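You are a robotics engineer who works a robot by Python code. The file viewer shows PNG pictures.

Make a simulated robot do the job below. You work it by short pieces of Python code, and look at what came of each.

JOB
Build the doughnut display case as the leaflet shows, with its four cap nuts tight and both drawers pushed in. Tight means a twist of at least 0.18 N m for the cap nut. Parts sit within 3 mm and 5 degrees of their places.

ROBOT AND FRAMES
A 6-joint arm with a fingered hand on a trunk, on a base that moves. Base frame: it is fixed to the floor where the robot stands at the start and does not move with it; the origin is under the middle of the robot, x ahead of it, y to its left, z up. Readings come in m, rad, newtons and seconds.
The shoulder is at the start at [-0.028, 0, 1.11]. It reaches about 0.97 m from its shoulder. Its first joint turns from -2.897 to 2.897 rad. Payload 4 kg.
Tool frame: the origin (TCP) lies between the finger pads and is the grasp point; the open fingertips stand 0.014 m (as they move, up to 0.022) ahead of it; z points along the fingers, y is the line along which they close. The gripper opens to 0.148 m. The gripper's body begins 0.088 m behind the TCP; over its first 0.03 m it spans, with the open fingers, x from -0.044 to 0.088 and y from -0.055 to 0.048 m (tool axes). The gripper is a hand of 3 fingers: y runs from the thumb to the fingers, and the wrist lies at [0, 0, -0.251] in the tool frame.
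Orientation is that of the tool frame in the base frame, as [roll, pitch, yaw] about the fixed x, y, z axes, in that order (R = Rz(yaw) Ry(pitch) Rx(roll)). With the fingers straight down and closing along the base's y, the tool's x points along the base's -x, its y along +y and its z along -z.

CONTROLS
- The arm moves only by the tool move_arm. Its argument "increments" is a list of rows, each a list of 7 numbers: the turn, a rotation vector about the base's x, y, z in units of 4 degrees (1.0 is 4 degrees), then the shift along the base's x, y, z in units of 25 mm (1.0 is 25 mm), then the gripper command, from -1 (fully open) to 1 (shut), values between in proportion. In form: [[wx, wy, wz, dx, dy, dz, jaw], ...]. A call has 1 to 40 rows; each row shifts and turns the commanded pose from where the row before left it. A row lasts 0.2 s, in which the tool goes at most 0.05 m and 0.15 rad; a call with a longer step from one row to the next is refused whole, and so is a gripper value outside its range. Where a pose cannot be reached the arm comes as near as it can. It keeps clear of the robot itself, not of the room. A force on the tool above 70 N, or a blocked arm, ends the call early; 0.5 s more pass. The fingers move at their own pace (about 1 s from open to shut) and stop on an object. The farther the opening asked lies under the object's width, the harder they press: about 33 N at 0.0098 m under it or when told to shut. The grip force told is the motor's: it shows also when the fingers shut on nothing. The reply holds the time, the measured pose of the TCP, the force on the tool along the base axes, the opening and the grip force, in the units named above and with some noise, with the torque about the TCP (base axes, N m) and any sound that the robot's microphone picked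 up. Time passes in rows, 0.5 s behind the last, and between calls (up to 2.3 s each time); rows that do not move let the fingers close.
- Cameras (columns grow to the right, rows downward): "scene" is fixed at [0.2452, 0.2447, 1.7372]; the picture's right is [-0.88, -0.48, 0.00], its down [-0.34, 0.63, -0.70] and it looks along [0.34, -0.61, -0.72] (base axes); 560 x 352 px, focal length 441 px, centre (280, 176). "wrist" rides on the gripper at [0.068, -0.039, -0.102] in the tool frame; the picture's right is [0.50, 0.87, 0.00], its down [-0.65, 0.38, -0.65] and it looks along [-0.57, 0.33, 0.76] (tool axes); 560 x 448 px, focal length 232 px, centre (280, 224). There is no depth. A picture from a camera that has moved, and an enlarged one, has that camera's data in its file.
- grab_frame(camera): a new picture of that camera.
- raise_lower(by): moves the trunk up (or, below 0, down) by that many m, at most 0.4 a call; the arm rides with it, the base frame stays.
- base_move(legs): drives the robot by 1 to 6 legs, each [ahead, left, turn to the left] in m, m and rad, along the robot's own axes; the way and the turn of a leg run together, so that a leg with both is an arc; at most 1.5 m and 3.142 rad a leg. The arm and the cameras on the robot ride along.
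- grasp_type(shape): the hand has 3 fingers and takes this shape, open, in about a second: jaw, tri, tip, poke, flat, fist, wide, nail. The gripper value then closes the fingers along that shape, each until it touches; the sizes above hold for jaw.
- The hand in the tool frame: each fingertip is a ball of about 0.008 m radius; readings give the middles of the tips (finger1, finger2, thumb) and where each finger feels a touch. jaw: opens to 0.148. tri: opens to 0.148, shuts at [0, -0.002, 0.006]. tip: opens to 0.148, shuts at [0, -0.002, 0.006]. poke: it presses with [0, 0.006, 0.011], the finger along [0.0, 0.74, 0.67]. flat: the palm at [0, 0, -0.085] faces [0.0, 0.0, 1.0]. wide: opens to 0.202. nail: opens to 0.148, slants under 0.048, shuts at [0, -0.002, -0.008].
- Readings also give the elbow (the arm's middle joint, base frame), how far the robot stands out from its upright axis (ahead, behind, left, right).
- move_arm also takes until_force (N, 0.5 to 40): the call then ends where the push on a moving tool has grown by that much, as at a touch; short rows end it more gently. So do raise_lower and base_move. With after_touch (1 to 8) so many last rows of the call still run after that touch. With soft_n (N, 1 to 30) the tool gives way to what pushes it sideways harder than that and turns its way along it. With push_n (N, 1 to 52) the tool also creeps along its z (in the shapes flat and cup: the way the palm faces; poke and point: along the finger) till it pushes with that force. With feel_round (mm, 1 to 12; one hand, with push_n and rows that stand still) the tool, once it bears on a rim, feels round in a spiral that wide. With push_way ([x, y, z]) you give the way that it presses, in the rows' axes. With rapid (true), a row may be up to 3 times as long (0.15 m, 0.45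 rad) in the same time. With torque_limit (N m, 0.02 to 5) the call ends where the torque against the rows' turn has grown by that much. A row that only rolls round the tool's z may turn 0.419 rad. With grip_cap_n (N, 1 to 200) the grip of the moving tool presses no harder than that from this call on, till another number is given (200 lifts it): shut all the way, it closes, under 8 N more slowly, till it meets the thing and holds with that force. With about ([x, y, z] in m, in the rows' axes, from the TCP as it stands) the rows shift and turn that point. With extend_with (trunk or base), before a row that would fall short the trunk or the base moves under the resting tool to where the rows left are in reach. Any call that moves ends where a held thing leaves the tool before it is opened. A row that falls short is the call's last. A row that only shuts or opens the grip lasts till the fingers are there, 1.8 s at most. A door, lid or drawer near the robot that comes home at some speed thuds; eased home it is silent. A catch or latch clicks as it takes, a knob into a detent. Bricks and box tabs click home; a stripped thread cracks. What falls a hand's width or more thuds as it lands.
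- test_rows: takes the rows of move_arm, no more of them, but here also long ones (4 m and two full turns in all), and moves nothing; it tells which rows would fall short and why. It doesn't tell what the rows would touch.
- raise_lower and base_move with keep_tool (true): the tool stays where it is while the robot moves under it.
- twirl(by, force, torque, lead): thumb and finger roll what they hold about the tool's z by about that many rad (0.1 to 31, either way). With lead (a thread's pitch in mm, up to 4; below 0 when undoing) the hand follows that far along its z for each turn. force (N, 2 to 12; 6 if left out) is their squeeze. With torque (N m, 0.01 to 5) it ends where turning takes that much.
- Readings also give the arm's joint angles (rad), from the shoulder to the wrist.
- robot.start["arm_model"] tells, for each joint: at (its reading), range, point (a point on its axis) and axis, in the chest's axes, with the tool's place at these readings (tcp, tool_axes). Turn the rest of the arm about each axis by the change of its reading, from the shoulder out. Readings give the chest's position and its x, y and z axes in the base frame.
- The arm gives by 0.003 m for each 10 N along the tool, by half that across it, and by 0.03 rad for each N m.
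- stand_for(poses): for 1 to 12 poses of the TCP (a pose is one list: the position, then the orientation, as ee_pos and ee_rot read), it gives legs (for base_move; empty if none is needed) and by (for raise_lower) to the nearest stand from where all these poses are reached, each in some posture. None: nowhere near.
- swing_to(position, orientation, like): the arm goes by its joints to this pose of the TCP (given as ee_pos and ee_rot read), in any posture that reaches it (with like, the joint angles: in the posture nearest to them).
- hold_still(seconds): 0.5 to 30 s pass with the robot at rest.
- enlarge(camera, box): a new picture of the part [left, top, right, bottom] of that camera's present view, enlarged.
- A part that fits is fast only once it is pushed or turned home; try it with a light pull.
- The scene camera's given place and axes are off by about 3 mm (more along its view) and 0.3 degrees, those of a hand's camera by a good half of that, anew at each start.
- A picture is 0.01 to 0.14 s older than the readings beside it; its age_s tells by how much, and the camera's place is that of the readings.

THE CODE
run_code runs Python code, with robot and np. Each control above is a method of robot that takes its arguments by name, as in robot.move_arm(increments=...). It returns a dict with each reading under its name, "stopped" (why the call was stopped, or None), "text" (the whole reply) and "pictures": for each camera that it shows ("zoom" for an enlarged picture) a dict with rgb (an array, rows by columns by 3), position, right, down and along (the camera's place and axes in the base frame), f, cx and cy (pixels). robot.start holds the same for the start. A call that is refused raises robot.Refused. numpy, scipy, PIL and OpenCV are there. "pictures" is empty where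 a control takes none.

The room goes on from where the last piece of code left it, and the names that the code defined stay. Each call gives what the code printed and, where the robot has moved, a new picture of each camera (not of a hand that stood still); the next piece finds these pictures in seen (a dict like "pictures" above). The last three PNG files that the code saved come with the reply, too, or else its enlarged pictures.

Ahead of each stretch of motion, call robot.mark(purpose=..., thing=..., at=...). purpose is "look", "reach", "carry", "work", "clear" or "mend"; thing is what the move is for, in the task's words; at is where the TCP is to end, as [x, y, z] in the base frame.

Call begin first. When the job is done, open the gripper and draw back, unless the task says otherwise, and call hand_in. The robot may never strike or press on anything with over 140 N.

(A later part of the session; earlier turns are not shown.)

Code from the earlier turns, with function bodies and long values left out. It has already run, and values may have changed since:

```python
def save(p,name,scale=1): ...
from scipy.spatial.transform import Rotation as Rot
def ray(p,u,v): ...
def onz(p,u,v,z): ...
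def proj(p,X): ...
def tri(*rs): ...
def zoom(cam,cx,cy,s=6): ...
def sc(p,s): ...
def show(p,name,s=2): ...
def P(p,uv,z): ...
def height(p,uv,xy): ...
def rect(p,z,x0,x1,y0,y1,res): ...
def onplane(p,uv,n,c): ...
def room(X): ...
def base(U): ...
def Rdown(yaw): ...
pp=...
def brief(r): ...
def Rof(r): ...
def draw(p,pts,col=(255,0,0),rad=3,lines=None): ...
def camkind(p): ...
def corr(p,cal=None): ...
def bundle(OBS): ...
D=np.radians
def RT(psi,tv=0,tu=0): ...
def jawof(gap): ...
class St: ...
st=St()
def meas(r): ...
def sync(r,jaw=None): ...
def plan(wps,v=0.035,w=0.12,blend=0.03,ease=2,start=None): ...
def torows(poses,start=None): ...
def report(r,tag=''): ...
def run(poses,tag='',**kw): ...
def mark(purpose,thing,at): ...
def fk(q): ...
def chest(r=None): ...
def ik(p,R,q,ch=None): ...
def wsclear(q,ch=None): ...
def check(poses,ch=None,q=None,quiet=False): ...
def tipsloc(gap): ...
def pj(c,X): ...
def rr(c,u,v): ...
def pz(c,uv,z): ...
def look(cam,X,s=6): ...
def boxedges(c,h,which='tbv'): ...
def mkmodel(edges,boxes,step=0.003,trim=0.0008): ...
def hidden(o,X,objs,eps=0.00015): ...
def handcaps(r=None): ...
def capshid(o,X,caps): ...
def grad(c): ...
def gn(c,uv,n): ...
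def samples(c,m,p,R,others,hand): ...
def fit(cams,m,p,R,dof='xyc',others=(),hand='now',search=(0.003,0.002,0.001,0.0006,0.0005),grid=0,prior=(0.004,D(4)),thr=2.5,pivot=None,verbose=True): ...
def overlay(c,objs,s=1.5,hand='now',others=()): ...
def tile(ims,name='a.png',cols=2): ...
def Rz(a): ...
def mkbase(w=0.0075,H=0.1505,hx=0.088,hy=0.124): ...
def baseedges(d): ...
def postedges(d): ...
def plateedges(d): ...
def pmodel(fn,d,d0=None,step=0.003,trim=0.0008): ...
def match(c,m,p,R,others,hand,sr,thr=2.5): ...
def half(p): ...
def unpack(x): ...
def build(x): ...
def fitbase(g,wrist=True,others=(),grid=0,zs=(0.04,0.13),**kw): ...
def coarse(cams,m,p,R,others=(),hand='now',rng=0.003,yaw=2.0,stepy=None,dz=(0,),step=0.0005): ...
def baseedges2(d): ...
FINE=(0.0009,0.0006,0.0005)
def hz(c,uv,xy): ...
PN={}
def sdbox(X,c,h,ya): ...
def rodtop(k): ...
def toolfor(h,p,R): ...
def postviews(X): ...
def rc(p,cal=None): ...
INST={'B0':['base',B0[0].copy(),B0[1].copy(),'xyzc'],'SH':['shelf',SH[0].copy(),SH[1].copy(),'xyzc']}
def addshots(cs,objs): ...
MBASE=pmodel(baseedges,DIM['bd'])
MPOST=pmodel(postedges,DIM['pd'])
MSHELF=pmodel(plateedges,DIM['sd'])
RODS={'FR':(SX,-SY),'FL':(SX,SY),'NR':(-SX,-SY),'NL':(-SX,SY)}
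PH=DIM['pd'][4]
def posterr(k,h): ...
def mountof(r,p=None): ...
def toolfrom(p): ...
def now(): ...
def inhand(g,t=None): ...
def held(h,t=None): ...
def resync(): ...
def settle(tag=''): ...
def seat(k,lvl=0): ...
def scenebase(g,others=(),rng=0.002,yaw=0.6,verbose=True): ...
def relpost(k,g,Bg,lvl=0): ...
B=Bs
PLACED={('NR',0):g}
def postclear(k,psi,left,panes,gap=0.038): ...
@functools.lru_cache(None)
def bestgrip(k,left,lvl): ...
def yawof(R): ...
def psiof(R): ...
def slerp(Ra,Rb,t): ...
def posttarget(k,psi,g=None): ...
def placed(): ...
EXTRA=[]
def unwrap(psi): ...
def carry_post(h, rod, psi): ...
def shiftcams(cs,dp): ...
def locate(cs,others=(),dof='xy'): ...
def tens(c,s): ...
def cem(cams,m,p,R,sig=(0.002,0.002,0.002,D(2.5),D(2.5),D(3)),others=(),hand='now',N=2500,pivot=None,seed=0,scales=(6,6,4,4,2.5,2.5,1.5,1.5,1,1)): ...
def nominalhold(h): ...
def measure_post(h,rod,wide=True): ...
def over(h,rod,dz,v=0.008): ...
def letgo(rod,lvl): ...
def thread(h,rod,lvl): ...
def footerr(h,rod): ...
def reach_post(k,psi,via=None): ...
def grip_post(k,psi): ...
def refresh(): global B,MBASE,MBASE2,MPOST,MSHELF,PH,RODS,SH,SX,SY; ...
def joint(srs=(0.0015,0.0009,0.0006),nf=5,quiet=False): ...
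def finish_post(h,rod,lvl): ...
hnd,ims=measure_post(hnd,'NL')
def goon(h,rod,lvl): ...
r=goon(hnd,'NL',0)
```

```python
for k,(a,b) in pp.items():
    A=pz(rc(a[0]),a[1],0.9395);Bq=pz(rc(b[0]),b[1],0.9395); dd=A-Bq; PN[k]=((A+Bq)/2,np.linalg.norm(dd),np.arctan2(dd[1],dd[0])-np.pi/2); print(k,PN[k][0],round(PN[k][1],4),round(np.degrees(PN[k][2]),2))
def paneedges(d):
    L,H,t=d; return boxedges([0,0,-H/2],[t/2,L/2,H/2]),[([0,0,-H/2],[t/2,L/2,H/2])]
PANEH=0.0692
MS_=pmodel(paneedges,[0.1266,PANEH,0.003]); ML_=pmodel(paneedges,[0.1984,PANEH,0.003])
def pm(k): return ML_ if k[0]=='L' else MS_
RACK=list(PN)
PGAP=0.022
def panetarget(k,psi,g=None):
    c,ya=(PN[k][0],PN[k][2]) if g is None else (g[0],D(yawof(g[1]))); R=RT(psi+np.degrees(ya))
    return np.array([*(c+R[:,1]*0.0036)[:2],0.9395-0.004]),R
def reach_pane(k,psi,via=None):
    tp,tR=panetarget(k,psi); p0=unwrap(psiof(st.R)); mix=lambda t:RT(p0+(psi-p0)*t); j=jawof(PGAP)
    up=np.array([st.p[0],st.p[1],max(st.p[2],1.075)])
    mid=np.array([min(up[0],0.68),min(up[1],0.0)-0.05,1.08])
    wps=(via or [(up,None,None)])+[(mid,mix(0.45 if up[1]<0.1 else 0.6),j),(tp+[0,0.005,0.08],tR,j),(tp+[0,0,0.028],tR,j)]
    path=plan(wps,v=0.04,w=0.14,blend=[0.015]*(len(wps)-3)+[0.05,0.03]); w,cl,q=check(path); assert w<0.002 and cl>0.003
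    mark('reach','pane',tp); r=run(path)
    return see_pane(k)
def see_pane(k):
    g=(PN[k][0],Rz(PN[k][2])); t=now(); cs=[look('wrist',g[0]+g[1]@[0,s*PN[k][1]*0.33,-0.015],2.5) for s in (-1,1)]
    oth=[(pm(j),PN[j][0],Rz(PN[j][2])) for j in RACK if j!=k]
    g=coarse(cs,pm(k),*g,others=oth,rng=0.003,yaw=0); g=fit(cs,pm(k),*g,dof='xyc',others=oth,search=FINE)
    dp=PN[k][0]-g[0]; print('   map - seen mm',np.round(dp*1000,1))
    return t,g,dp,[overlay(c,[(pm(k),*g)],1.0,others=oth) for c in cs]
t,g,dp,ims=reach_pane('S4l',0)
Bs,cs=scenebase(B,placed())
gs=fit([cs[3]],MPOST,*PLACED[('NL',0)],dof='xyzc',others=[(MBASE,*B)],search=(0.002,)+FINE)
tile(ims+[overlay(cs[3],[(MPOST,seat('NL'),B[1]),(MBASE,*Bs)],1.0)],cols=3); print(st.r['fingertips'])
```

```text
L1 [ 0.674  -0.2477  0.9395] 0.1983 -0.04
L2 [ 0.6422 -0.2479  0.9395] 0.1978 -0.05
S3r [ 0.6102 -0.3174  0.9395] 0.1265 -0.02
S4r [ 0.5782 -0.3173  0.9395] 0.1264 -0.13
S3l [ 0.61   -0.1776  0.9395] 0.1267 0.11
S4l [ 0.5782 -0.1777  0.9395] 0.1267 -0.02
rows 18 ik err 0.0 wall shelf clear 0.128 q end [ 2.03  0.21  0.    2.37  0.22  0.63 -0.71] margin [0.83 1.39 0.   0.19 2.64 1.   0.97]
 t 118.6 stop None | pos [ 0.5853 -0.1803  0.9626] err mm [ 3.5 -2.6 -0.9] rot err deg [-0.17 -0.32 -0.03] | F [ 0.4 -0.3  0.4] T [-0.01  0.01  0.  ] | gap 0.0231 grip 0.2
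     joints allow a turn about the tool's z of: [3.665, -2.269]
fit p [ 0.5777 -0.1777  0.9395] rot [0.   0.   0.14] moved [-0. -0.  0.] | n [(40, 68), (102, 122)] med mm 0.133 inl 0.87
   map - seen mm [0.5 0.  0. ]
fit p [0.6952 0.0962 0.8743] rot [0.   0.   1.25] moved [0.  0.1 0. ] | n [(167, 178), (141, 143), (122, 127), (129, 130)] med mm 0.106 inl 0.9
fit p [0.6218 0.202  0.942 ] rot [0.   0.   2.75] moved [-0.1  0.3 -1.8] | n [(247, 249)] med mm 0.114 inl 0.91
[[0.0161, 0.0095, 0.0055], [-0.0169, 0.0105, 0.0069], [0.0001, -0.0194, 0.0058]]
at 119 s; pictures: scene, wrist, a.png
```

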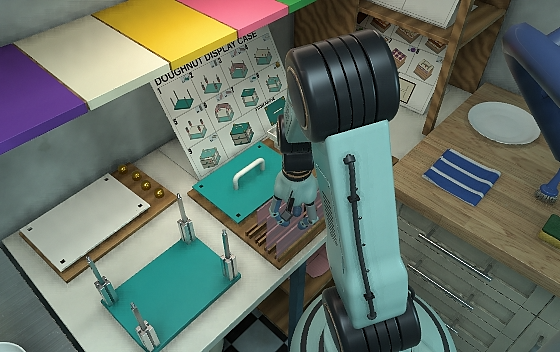

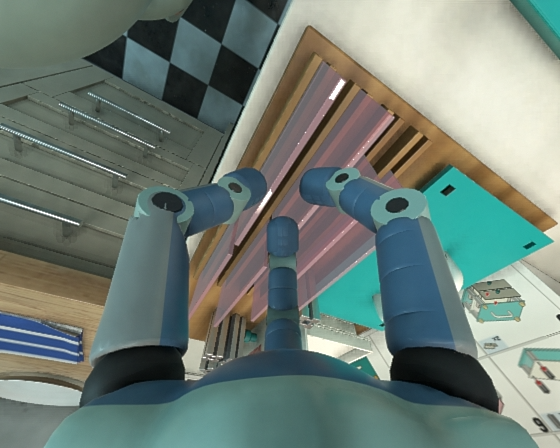

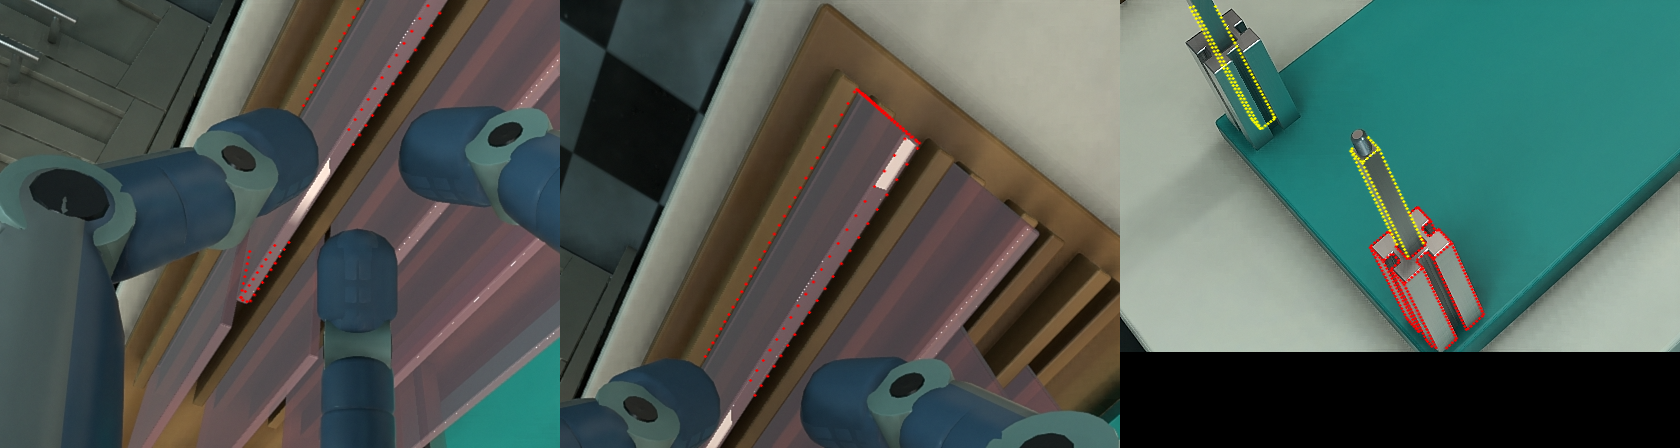

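```python
def grip_pane(k,psi,t,g,dp,cap=15):
    st.p,st.R=t[0]+dp,t[1]; tp,tR=panetarget(k,psi)
    r=run(plan([(tp+[0,0,0.018],tR,None),(tp,tR,None)],v=0.008,ease=1,blend=0.003),until_force=4); assert not r['stopped']
    r=run([(st.p,st.R,1.0)],grip_cap_n=cap); print(r['fingertips'])
    t=now(); g=(PN[k][0]-dp,Rz(PN[k][2])); cs=[look('wrist',g[0]+g[1]@[0,s*PN[k][1]*0.33,-0.015],2.5) for s in (-1,1)]
    oth=[(pm(j),PN[j][0]-dp,Rz(PN[j][2])) for j in RACK if j!=k]
    g=cem(cs,pm(k),*g,sig=(0.0015,0.0015,0.0005,D(0.5),D(1.5),D(0.7)),others=oth); g=fit(cs,pm(k),*g,dof='xybc',others=oth,search=FINE)
    h=inhand(g,t); print('   in hand',h[0]); RACK.remove(k)
    return h,[overlay(c,[(pm(k),*g)],1.0,others=oth) for c in cs]
hnd,ims=grip_pane('S4l',0,t,g,dp); tile(ims)
```

```text
t 120.3 stop None | pos [ 0.5835 -0.1769  0.936 ] err mm [1.7 0.7 0.5] rot err deg [ 0.11 -0.03  0.19] | F [-0.9 -0.  -1.1] T [ 0.01 -0.02 -0.02] | gap 0.0231 grip 0.2
     joints allow a turn about the tool's z of: [3.665, -2.269]
 t 121.7 stop None | pos [ 0.5836 -0.1769  0.936 ] err mm [1.8 0.8 0.5] rot err deg [ 0.11 -0.03  0.19] | F [-0.  -0.2  0.2] T [-0.01  0.02  0.  ] | gap 0.0041 grip 15.2
     mean force: [-0.06, 0.12, 0.04] / touch: [[0.0031, 0.001, 0.0048], [-0.0038, 0.0017, 0.0054], [0.0, -0.0051, 0.0052]] / joints allow a turn about the tool's z of: [3.665, -2.269]
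[[0.0052, 0.0048, 0.0055], [-0.0073, 0.0048, 0.0058], [0.0002, -0.0105, 0.0067]]
fit p [ 0.5812 -0.1783  0.94  ] rot [ 0.25 -0.68 -0.37] moved [ 0.1 -0.   0. ] | n [(84, 93), (108, 120)] med mm 0.179 inl 0.72
   in hand [-0.0017 -0.0028 -0.0048]
at 122 s; pictures: scene, wrist, a.png
```

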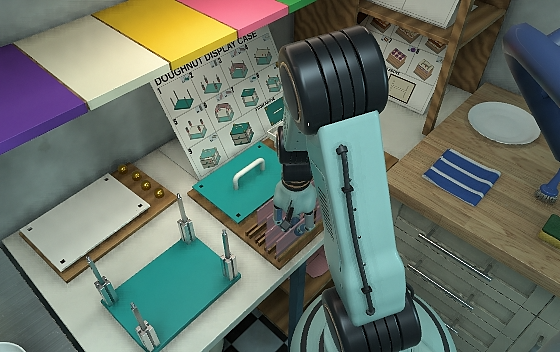

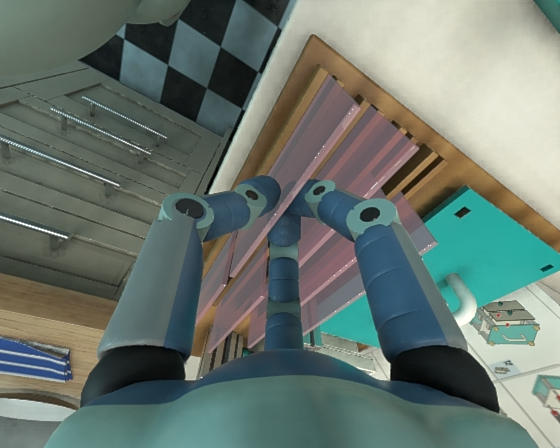

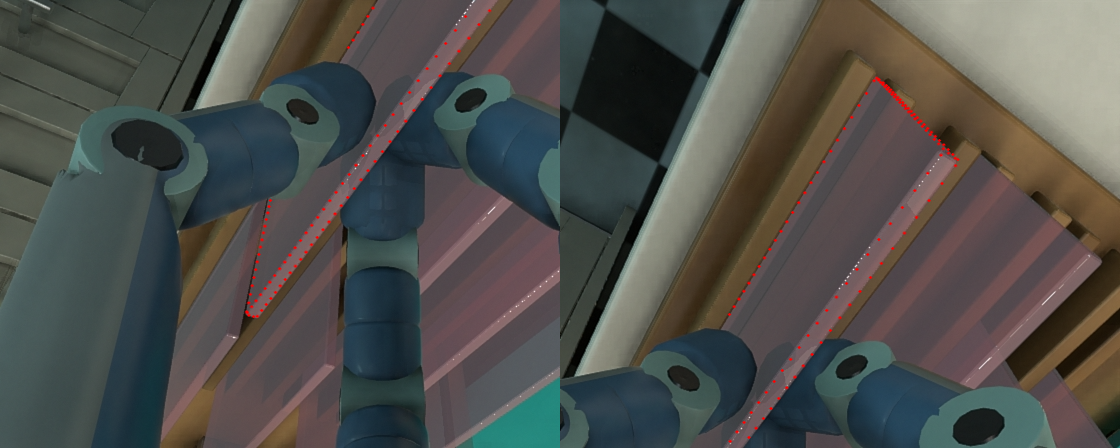

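```python
SIDES={'left':('NL','FL'),'right':('NR','FR'),'back':('FR','FL')}
SHT=0.0056
def seat(k,lvl=0): return B[0]+B[1]@[*RODS[k],PH+lvl*(PH+SHT)]
def paneslot(side,lvl,meas_=True):
    a,b=SIDES[side]; e=(seat(b,lvl)-seat(a,lvl)); e/=np.linalg.norm(e)
    if meas_:
        ga,gb=PLACED[(a,lvl)],PLACED[(b,lvl)]
        gd=lambda g,s:g[0]+g[1]@np.round(g[1].T@(e*s))*0.0105
        A,Bq=gd(ga,1),gd(gb,-1)
    else: A,Bq=seat(a,lvl),seat(b,lvl)
    c=(A+Bq)/2; c[2]=seat(a,lvl)[2]-0.0004; e=Bq-A
    return c,Rz(np.arctan2(e[1],e[0])-np.pi/2)
def carry_pane(h,side,lvl,psi):
    c,R=paneslot(side,lvl,False)
    best=min((0,2),key=lambda n:Rot.from_matrix(toolfor((h[0],h[1]@Rz(n*np.pi/2)),c,R)[1]@RT(psi).T).magnitude()); h=(h[0],h[1]@Rz(best*np.pi/2))
    inw=B[0]-c; inw[2]=0; inw/=np.linalg.norm(inw)
    tp,tR=toolfor(h,c+[0,0,PANEH+0.012]+inw*(0.012 if lvl==0 else 0.0),R); p0=unwrap(psiof(st.R)); mix=lambda t:RT(p0+(psi-p0)*t)
    top=1.13; wps=[(st.p+[0,0,0.085],None,None),(np.array([st.p[0]+0.01,st.p[1]+0.03,top]),mix(0.15),None),(np.array([*(tp+inw*0.006)[:2],top]),tR,None),(tp,tR,None)]
    path=plan(wps,v=0.04,w=0.14,blend=[0.03,0.04,0.015]); w,cl,q=check(path); assert w<0.002 and cl>0.003
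    mark('carry','pane',tp-[0,0,0.08]); r=run(path); return h
def measure_pane(h,m,side,lvl,wide=True,posts=True):
    t=now(); g=held(h,t); L=np.abs(m['pts'][:,1]).max(); a,b=SIDES[side]
    cs=[look('wrist',g[0]+g[1]@[0,s*L*0.75,-0.04],2.3) for s in (-1,1)]+[look('scene',g[0]+g[1]@[0,s*L*0.8,-0.05],5) for s in (-1,1)]
    cs+=[look('wrist',seat(k,lvl)+[0,0,-0.02],4) for k in (a,b)]
    cw=[c for c in cs if c['kind']=='wrist']
    # rods and posts together give the error of the wrist camera's place
    mm=casemodel(); gb=cem(cw,mm,*B,sig=(0.0015,0.0015,0.001,1e-4,1e-4,D(0.15)),N=1000); gb=fit(cw,mm,*gb,dof='xyz',search=FINE,verbose=False,prior=(0.002,D(1)))
    dp=B[0]-gb[0]; shiftcams(cs,dp); print('   wrist place error mm',np.round(dp*1000,2)); t=(t[0]+dp,t[1]); g=held(h,t)
    if posts:
        for k in (a,b): PLACED[(k,lvl)]=fit(cs,MPOST,np.r_[PLACED[(k,lvl)][0][:2],seat(k,lvl)[2]],PLACED[(k,lvl)][1],dof='xyc',search=FINE,others=[(MBASE,*B)])
    oth=[(MBASE,*B)]+[(MPOST,*x) for x in PLACED.values()]
    if wide: g=cem(cs[:4],m,*g,sig=(0.0015,0.0015,0.001,D(1.5),D(1.5),D(1.2)),others=oth)
    g=fit(cs[:4],m,*g,dof='xyzabc',search=FINE,others=oth)
    h=inhand(g,t); st.p,st.R=t; c,R=paneslot(side,lvl)
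    e=[R.T@(g[0]+g[1]@[0,s*L,-PANEH]-(c+R@[0,s*L,0])) for s in (-1,1)]
    print('   in hand',h[0],'foot corners - groove mm (across, along, up)',np.round(np.array(e)*1000,2).tolist(),'tilt',np.round(np.degrees(Rot.from_matrix(R.T@g[1]).as_rotvec()),2))
    return h,np.array(e),[overlay(c_,[(m,*g),(mm,*B)],1.0) for c_ in cs[:4]]
def casemodel():
    parts=[(MBASE,*B)]+[(MPOST,*g) for g in PLACED.values()]+[x for x in EXTRA if x[0] is MSHELF]
    pts=[];tan=[];bx=[]
    for m,p,R in parts:
        Rl=B[1].T@R; pl=B[1].T@(p-B[0]); pts.append(m['pts']@Rl.T+pl); tan.append(m['tan']@Rl.T)
        bx+=[(Rl@c+pl,np.abs(np.round(Rl))@h_) for c,h_ in m['boxes']]
    return dict(pts=np.vstack(pts),tan=np.vstack(tan),boxes=bx)
for k in RODS:
    g=PLACED[(k,0)]; PLACED[(k,0)]=(seat(k),g[1])
for k in ('FR','NR'): PLACED[(k,0)]=(np.r_[INST['s'+k][1][:2],seat(k)[2]],INST['s'+k][2].copy())
hnd=carry_pane(hnd,'left',0,90)
hnd,e,ims=measure_pane(hnd,MS_,'left',0); tile(ims)
```

```text
rows 20 ik err 0.0 wall shelf clear 0.087 q end [ 1.04  0.25  0.    1.9   0.15  0.93 -1.23] margin [0.81 1.36 0.   0.18 2.62 0.8  1.77]
 t 126.2 stop None | pos [0.6918 0.1952 1.0207] err mm [0.4 0.6 0.8] rot err deg [-0.12  0.06  0.35] | F [-0.4 -0.   0. ] T [ 0.   -0.01  0.01] | gap 0.0035 grip 15.3
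     touch: [-, -, [-0.0005, -0.004, 0.0058]] / joints allow a turn about the tool's z of: [4.189, -1.745]
   wrist place error mm [ 0.05 -0.42  0.6 ]
fit p [0.6209 0.2022 0.9438] rot [0.   0.   2.72] moved [-0.1 -0.2  0. ] | n [(186, 212), (211, 222), (191, 212)] med mm 0.106 inl 0.84
fit p [0.7642 0.205  0.9438] rot [0.   0.   1.41] moved [-0.6 -0.4  0. ] | n [(21, 24), (22, 27), (46, 48), (44, 48), (22, 27)] med mm 0.075 inl 0.9
fit p [0.6924 0.1924 1.0241] rot [  1.27   1.63 -88.53] moved [-0.1 -0.2  0.7] | n [(100, 114), (94, 104), (87, 113), (77, 102)] med mm 0.129 inl 0.74
   in hand [-0.0019 -0.0031 -0.0056] foot corners - groove mm (across, along, up) [[9.58, -0.58, 11.76], [8.47, -0.58, 11.3]] tilt [-0.22  1.86  0.5 ]
at 126 s; pictures: scene, wrist, a.png
```

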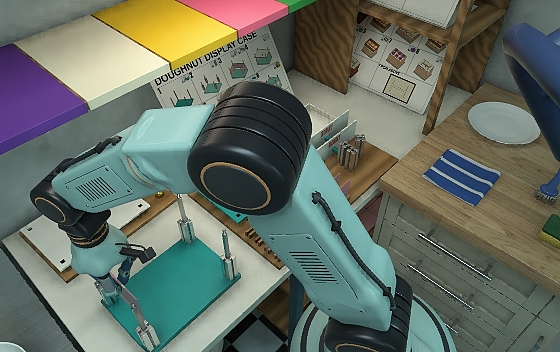

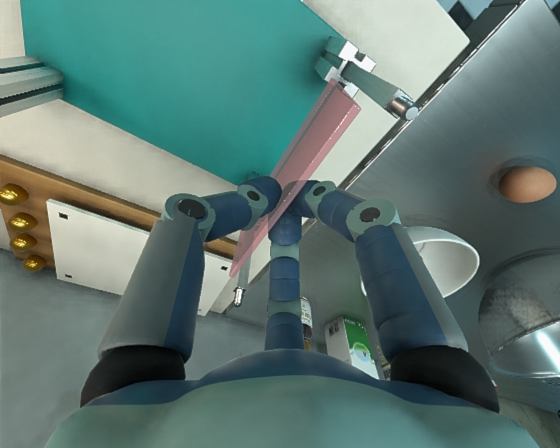

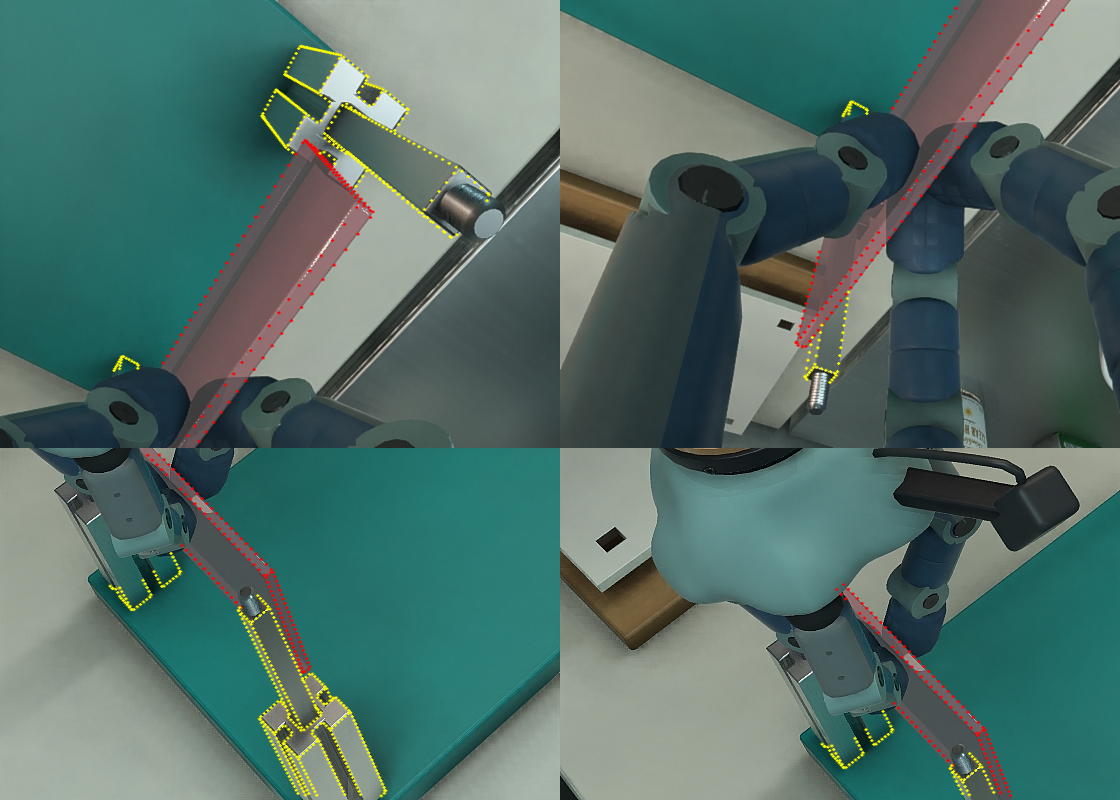

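```python
def pane_over(h,side,lvl,dz=0.004):
    c,R=paneslot(side,lvl); tp,tR=toolfor(h,c+[0,0,PANEH+dz],R)
    return run(plan([(tp+[0,0,0.003],tR,None),(tp,tR,None)],v=0.006,w=0.03,ease=1,blend=0.002),until_force=3)
r=pane_over(hnd,'left',0)
hnd,e,ims=measure_pane(hnd,MS_,'left',0,wide=False); tile([ims[0],ims[2]])
```

```text
t 127.3 stop None | pos [0.6912 0.2063 1.0143] err mm [ 0.6 -0.2  3.4] rot err deg [ 0.35 -0.11 -0.19] | F [-0.1 -0.  -0.1] T [-0.    0.01 -0.02] | gap 0.0035 grip 15.3
     touch: [-, -, [-0.0008, -0.004, 0.0054]] / joints allow a turn about the tool's z of: [4.189, -1.745]
   wrist place error mm [-1.4  -0.53  0.28]
fit p [0.621  0.2022 0.9438] rot [0.   0.   2.63] moved [ 0. -0.  0.] | n [(197, 216), (262, 263), (194, 216)] med mm 0.101 inl 0.85
fit p [0.7641 0.2049 0.9438] rot [0.   0.   0.96] moved [-0.1 -0.1  0. ] | n [(21, 22), (23, 24), (20, 30), (28, 39), (24, 24)] med mm 0.108 inl 0.9
fit p [0.6919 0.2035 1.0196] rot [  0.64  -0.16 -89.12] moved [-0.5  0.1  0.3] | n [(94, 115), (79, 107), (50, 74), (54, 72)] med mm 0.093 inl 0.79
   in hand [-0.0014 -0.003  -0.0059] foot corners - groove mm (across, along, up) [[-0.31, 0.0, 6.44], [-0.08, -0.0, 7.56]] tilt [ 0.51  0.3  -0.1 ]
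at 127 s; pictures: scene, wrist, a.png
```

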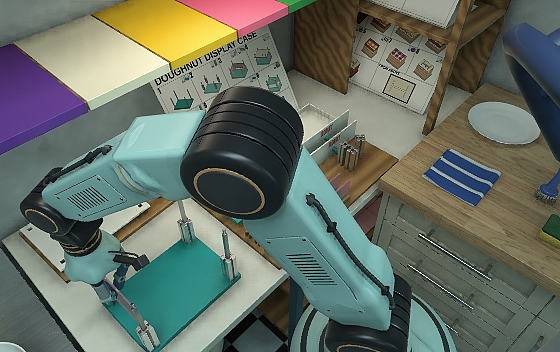

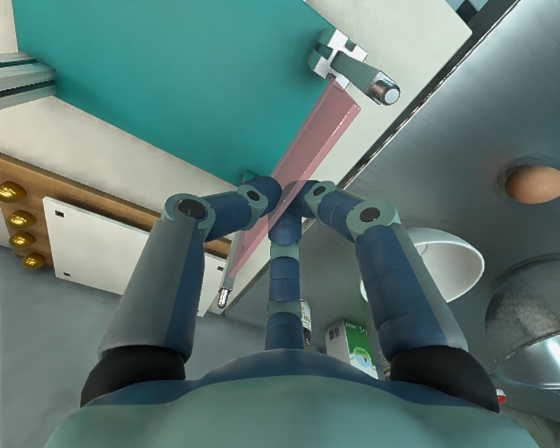

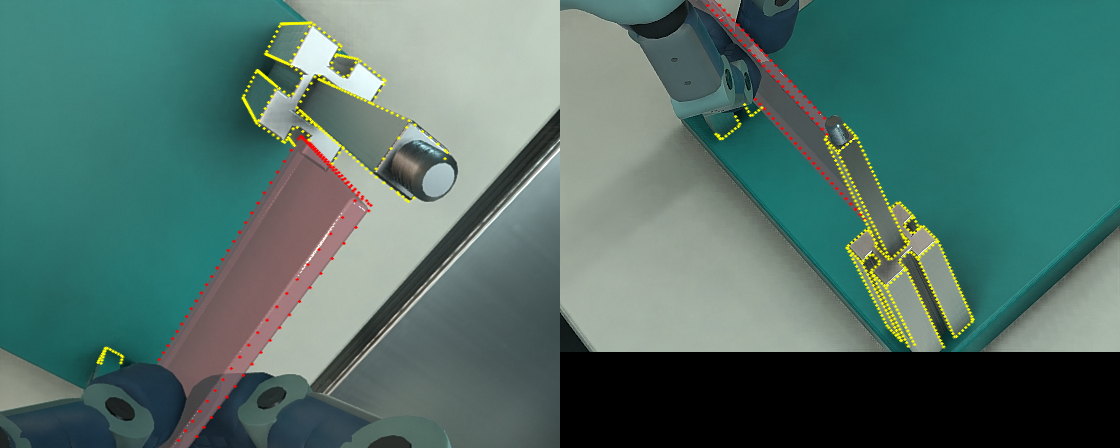

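```python
def pane_in(h,side,lvl):
    c,R=paneslot(side,lvl); t0,tR=toolfor(h,c+[0,0,PANEH+0.002],R); t1,_=toolfor(h,c+[0,0,-0.003],R)
    if st.p[2]<t0[2]: t0[2]=st.p[2]-0.002
    path=plan([(t0,tR,None),(t1,tR,None)],v=0.004,ease=1,blend=0.001)
    r=run(path,until_force=3.5); g=held(h); print('   pane above seat mm',np.round((g[0]-c)*1000,1)); return r,(g[0]-c)[2]
r,dz=pane_in(hnd,'left',0)
```

```text
t 128.6 stop stopped in row 4: the force on the tool changed by as much as was asked; the commanded pose now lies on the row's line, as far along as the tool got | pos [0.6936 0.2069 1.0069] err mm [ 2.6  0.4 72.4] rot err deg [-0.09 -0.11 -0.05] | F [-2.2 -0.1  0.3] T [-0.01 -0.   -0.05] | gap 0.0035 grip 15.2
     touch: [-, -, [0.0002, -0.0052, 0.0051]] / joints allow a turn about the tool's z of: [4.189, -1.745] / stopped in row 4: the force on the tool changed by as much as was asked; the commanded pose now lies on the row's line, as far along as the tool got
   pane above seat mm [ 1.4  1.  69.4]
at 129 s; pictures: scene, wrist
```

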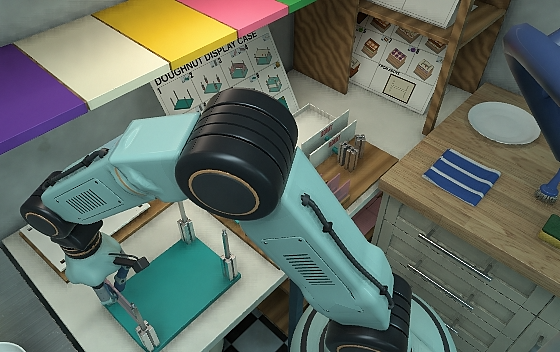

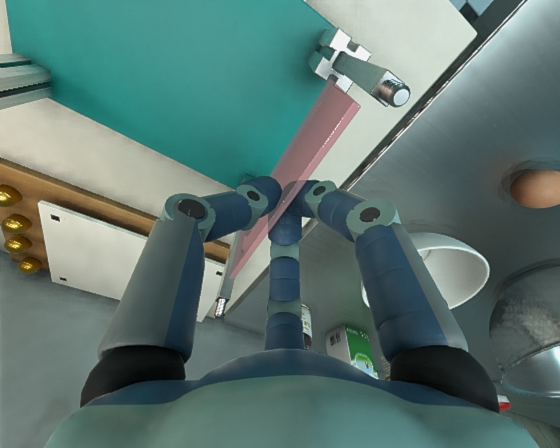

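```python
hnd,e,ims=measure_pane(hnd,MS_,'left',0,wide=True); tile([ims[0],ims[2]])
```

```text
wrist place error mm [-1.31 -0.79 -0.81]
fit p [0.621  0.2021 0.9438] rot [0.   0.   2.64] moved [-0. -0.  0.] | n [(190, 214), (271, 272), (195, 214)] med mm 0.093 inl 0.87
fit p [0.7643 0.2049 0.9438] rot [0.   0.   0.75] moved [ 0.2 -0.   0. ] | n [(18, 18), (23, 25), (15, 23), (32, 42), (23, 25)] med mm 0.142 inl 0.84
fit p [0.6925 0.2038 1.0125] rot [  0.76  -1.23 -88.89] moved [-0.2 -0.1  1.2] | n [(100, 115), (79, 107), (48, 70), (54, 71)] med mm 0.094 inl 0.81
   in hand [-0.0012 -0.0032 -0.0063] foot corners - groove mm (across, along, up) [[0.37, 1.4, -1.57], [0.12, 1.37, 1.23]] tilt [ 1.27 -0.31  0.11]
at 129 s; pictures: a.png
```

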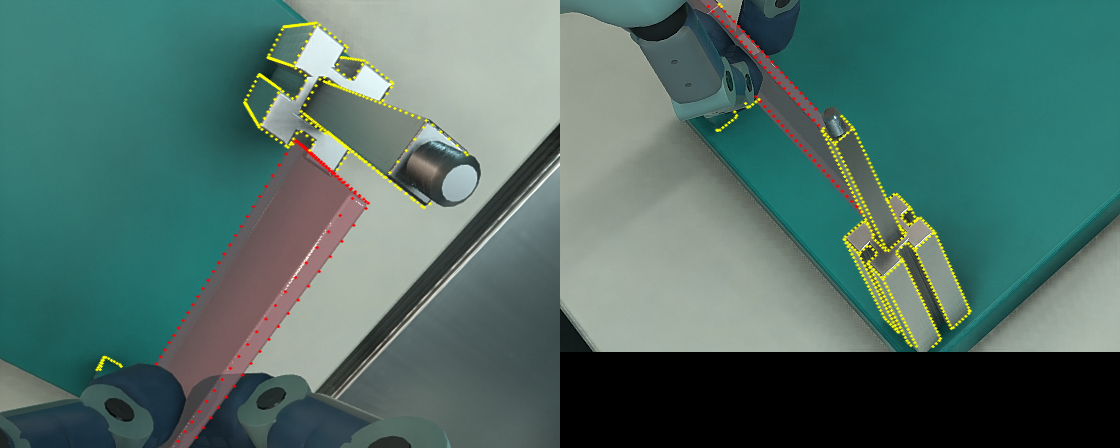

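```python
def pane_in(h,side,lvl,bias=(-0.0008,0,0),lift=False):
    c,R=paneslot(side,lvl); t0,tR=toolfor(h,c+[0,0,PANEH+0.002]+bias,R); t1,_=toolfor(h,c+[0,0,-0.003]+bias,R)
    if st.p[2]<t0[2]: t0[2]=st.p[2]+(0.0005 if lift else -0.002)
    path=plan([(t0,tR,None)],v=0.002,ease=0)
    path+=plan([(t1,tR,None)],v=0.004,ease=1,start=path[-1])
    r=run(path,until_force=4); g=held(h); print('   pane above seat mm',np.round((g[0]-c)*1000,1)); return r,(g[0]-c)[2]
r,dz=pane_in(hnd,'left',0,bias=(-0.0004,0,0),lift=True)
```

```text
t 129.9 stop stopped in row 4: the force on the tool changed by as much as was asked; the commanded pose now lies on the row's line, as far along as the tool got | pos [0.6936 0.2054 1.0073] err mm [ 2.8 -1.2 73.2] rot err deg [-0.3  -0.07  0.04] | F [-2.6  0.1  1.6] T [0.   0.   0.01] | gap 0.0035 grip 15.5
     touch: [-, -, [0.0005, -0.0045, 0.0046]] / joints allow a turn about the tool's z of: [4.189, -1.745] / stopped in row 4: the force on the tool changed by as much as was asked; the commanded pose now lies on the row's line, as far along as the tool got
   pane above seat mm [ 1.4  0.1 69.8]
at 130 s; pictures: scene, wrist
```

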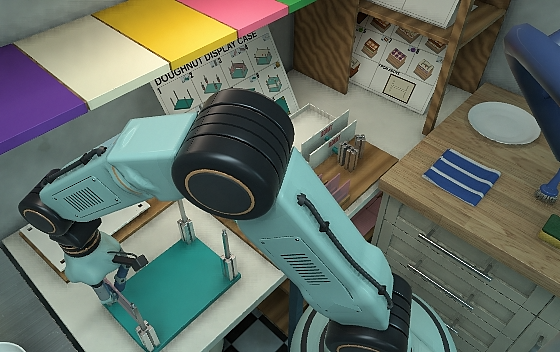

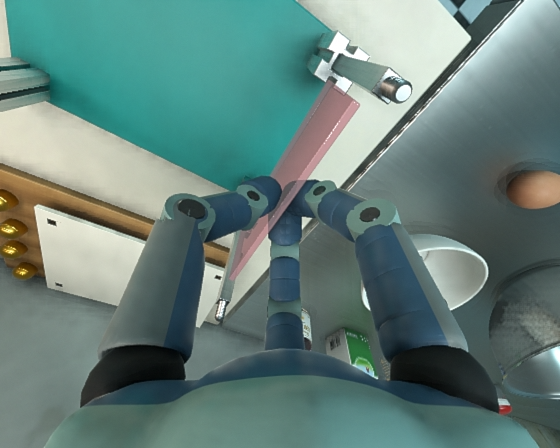

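```python
hnd,e,ims=measure_pane(hnd,MS_,'left',0,wide=True)
c1=look('wrist',seat('NL')+[0.01,0,0],6); c2=look('scene',seat('FL')+[-0.01,0,0],6)
tile([overlay(c1,[],1.4),overlay(c2,[],1.6)])
```

```text
wrist place error mm [-0.9  -0.45 -0.93]
fit p [0.621  0.2022 0.9438] rot [0.   0.   2.63] moved [0. 0. 0.] | n [(191, 215), (267, 268), (197, 215)] med mm 0.08 inl 0.88
fit p [0.7647 0.2049 0.9438] rot [0.   0.   0.96] moved [ 0.4 -0.   0. ] | n [(5, 5), (18, 18), (14, 22), (31, 39), (18, 18)] med mm 0.133 inl 0.76
fit p [0.6885 0.2032 1.0116] rot [  0.57   0.65 -88.73] moved [ 0.  -0.2  0.8] | n [(57, 95), (53, 102), (70, 71), (70, 72)] med mm 0.121 inl 0.73
   in hand [ 0.0034 -0.0032 -0.0054] foot corners - groove mm (across, along, up) [[-0.18, -4.4, -1.0], [-0.86, -4.4, -1.1]] tilt [-0.05  0.78  0.31]
at 130 s; pictures: a.png
```

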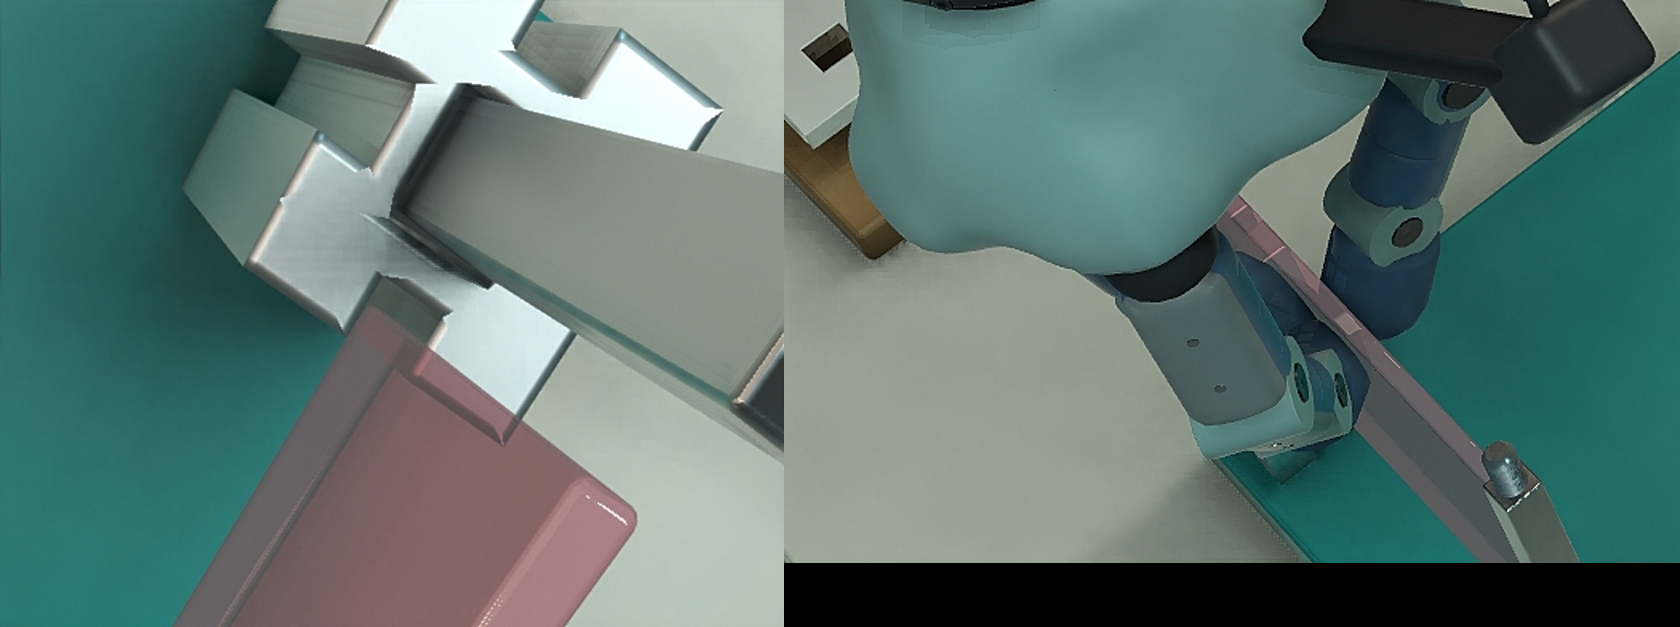

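```python
h0_=(np.array([-0.0012,-0.0032,-0.0063]),hnd[1])
hnd,e,ims=measure_pane((h0_[0],Rot.from_rotvec([0,D(-1.5),0]).as_matrix()@hnd[1]),MS_,'left',0,wide=False)
hnd2,e2,ims2=measure_pane((h0_[0],Rot.from_rotvec([0,D(1.5),0]).as_matrix()@h0_[1]),MS_,'left',0,wide=False)
tile([ims[0],ims[2],ims2[0],ims2[2]])
```

```text
wrist place error mm [-0.9  -0.44 -1.11]
fit p [0.621  0.2022 0.9438] rot [0.   0.   2.64] moved [ 0. -0.  0.] | n [(197, 215), (268, 269), (196, 215)] med mm 0.093 inl 0.89
fit p [0.7646 0.2049 0.9438] rot [0.  0.  0.7] moved [-0.  0.  0.] | n [(6, 6), (17, 19), (14, 22), (28, 39), (18, 19)] med mm 0.107 inl 0.84
fit p [0.6928 0.2033 1.0122] rot [  1.2    0.07 -88.59] moved [-0.2  0.1  0.1] | n [(76, 115), (61, 104), (69, 70), (71, 72)] med mm 0.068 inl 0.75
   in hand [-0.001  -0.0031 -0.0064] foot corners - groove mm (across, along, up) [[-0.16, 0.9, -1.2], [-1.05, 0.89, 0.42]] tilt [0.73 0.8  0.41]
   wrist place error mm [-0.86 -0.44 -1.07]
fit p [0.621  0.2021 0.9438] rot [0.   0.   2.66] moved [ 0. -0.  0.] | n [(187, 216), (271, 271), (196, 216)] med mm 0.088 inl 0.88
fit p [0.7646 0.2049 0.9438] rot [0.   0.   0.81] moved [ 0. -0.  0.] | n [(6, 6), (19, 19), (13, 22), (32, 39), (19, 19)] med mm 0.13 inl 0.82
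fit p [0.6929 0.2033 1.0115] rot [  1.04   0.03 -88.91] moved [-0.2 -0.  -0.7] | n [(86, 114), (73, 106), (69, 70), (70, 72)] med mm 0.136 inl 0.81
   in hand [-0.001  -0.0032 -0.0056] foot corners - groove mm (across, along, up) [[-0.28, 0.88, -1.85], [-0.52, 0.87, -0.41]] tilt [0.65 0.67 0.11]
at 130 s; pictures: a.png
```

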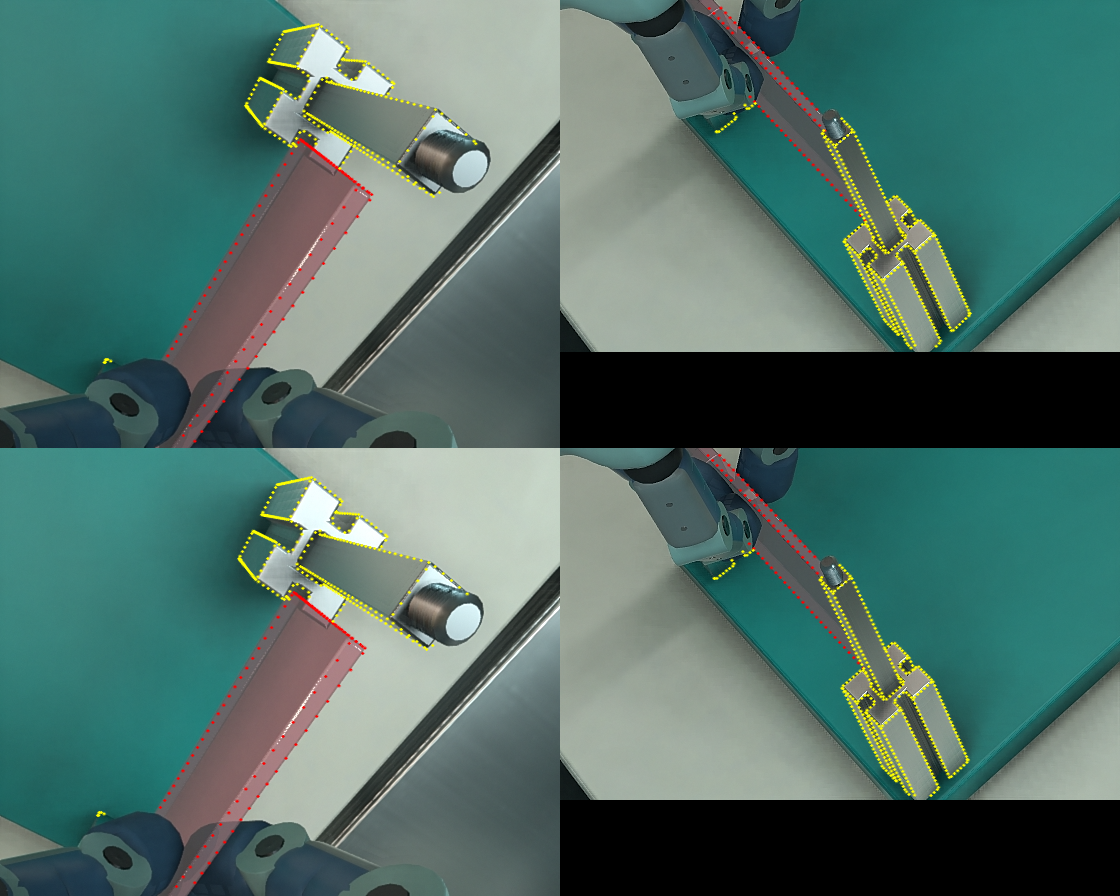

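```python
hnd=hnd2
t0=st.p+[-0.0025,-0.0006,0.0008]; tR=Rz(D(-0.25))@st.R
path=plan([(t0,tR,None)],v=0.0015,ease=0); path+=[path[-1]]
path+=plan([(t0+[0.0005,0,-0.012],tR,None)],v=0.003,ease=1,start=path[-1])
r=run(path,until_force=4.5)
hnd,e,ims=measure_pane(hnd,MS_,'left',0,wide=False); tile([ims[0],ims[2]])
```

```text
t 131.9 stop stopped in row 7: the force on the tool changed by as much as was asked; the commanded pose now lies on the row's line, as far along as the tool got | pos [0.6908 0.205  1.006 ] err mm [ 1.1 -0.6 11.4] rot err deg [-0.18 -0.04  0.29] | F [ 0.6 -0.2 -1.2] T [ 0.01 -0.04  0.01] | gap 0.0038 grip 14.6
     touch: [-, -, [0.0002, -0.0053, 0.0049]] / joints allow a turn about the tool's z of: [4.189, -1.745] / stopped in row 7: the force on the tool changed by as much as was asked; the commanded pose now lies on the row's line, as far along as the tool got
   wrist place error mm [-0.04  0.08 -1.55]
fit p [0.621  0.202  0.9438] rot [0.   0.   1.85] moved [ 0.  -0.2  0. ] | n [(188, 217), (269, 275), (195, 217)] med mm 0.108 inl 0.81
fit p [0.7646 0.2049 0.9438] rot [0.   0.   0.86] moved [-0.   0.1  0. ] | n [(21, 24), (5, 8), (23, 27), (21, 24)] med mm 0.075 inl 0.77
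fit p [0.6928 0.2025 1.0088] rot [  0.     1.25 -89.34] moved [ 0.5 -0.2 -0.6] | n [(87, 115), (69, 101), (66, 66), (68, 68)] med mm 0.146 inl 0.79
   in hand [-0.0015 -0.0034 -0.005 ] foot corners - groove mm (across, along, up) [[-0.53, -0.95, -2.95], [0.55, -0.96, -4.7]] tilt [-0.79  0.81 -0.5 ]
at 132 s; pictures: scene, wrist, a.png
```

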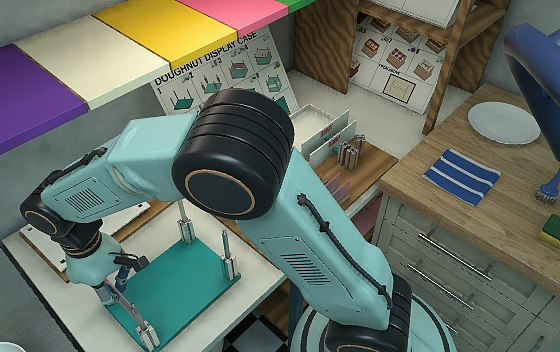

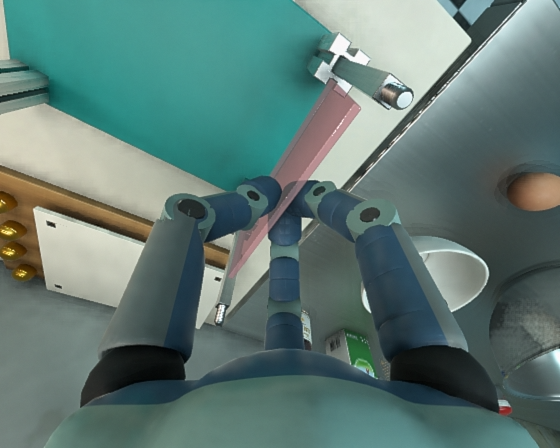

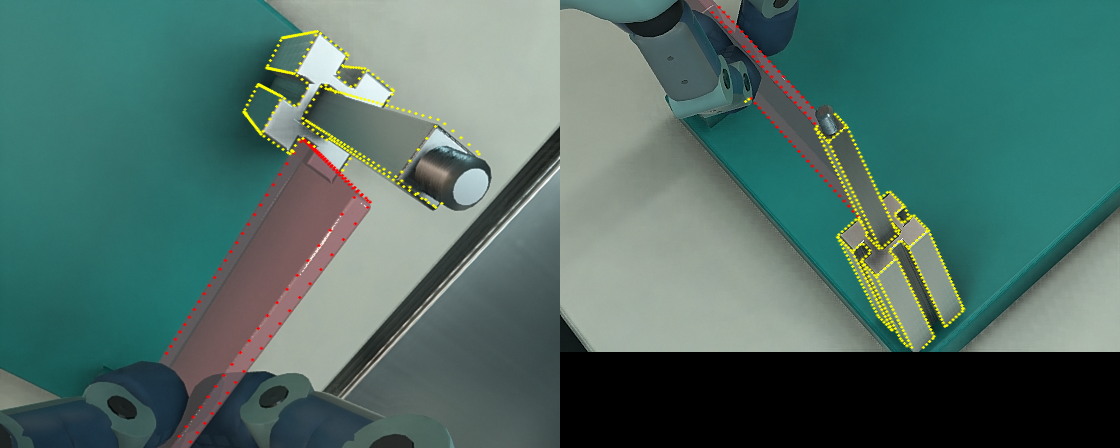

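```python
def pane_down(h,side,lvl):
    c,R=paneslot(side,lvl); t1,tR=toolfor(h,c+[0,0,-0.004]+[-0.0007,0,0],R); t0=t1.copy(); t0[2]=st.p[2]-0.008
    r=run(plan([(t0,tR,None),(t1,tR,None)],v=0.005,ease=1,blend=0.002),until_force=5,soft_n=1.5); g=held(h); print('   pane above seat mm',np.round((g[0]-c)*1000,1)); return r,(g[0]-c)[2]
r,dz=pane_down(hnd,'left',0)
```

```text
t 135.4 stop stopped in row 15: the force on the tool changed by as much as was asked; the commanded pose now lies on the row's line, as far along as the tool got | pos [0.6902 0.2053 0.9374] err mm [-0.2 -1.3  3.1] rot err deg [ 0.21 -0.15 -0.5 ] | F [ 0.2 -0.6  0.9] T [ 0.02 -0.03  0.03] | gap 0.0039 grip 15.2
     touch: [-, -, [0.0002, -0.005, 0.0057]] / joints allow a turn about the tool's z of: [4.189, -1.745] / stopped in row 15: the force on the tool changed by as much as was asked; the commanded pose now lies on the row's line, as far along as the tool got
   pane above seat mm [-1.4  0.2  0.3]
at 135 s; pictures: scene, wrist
```

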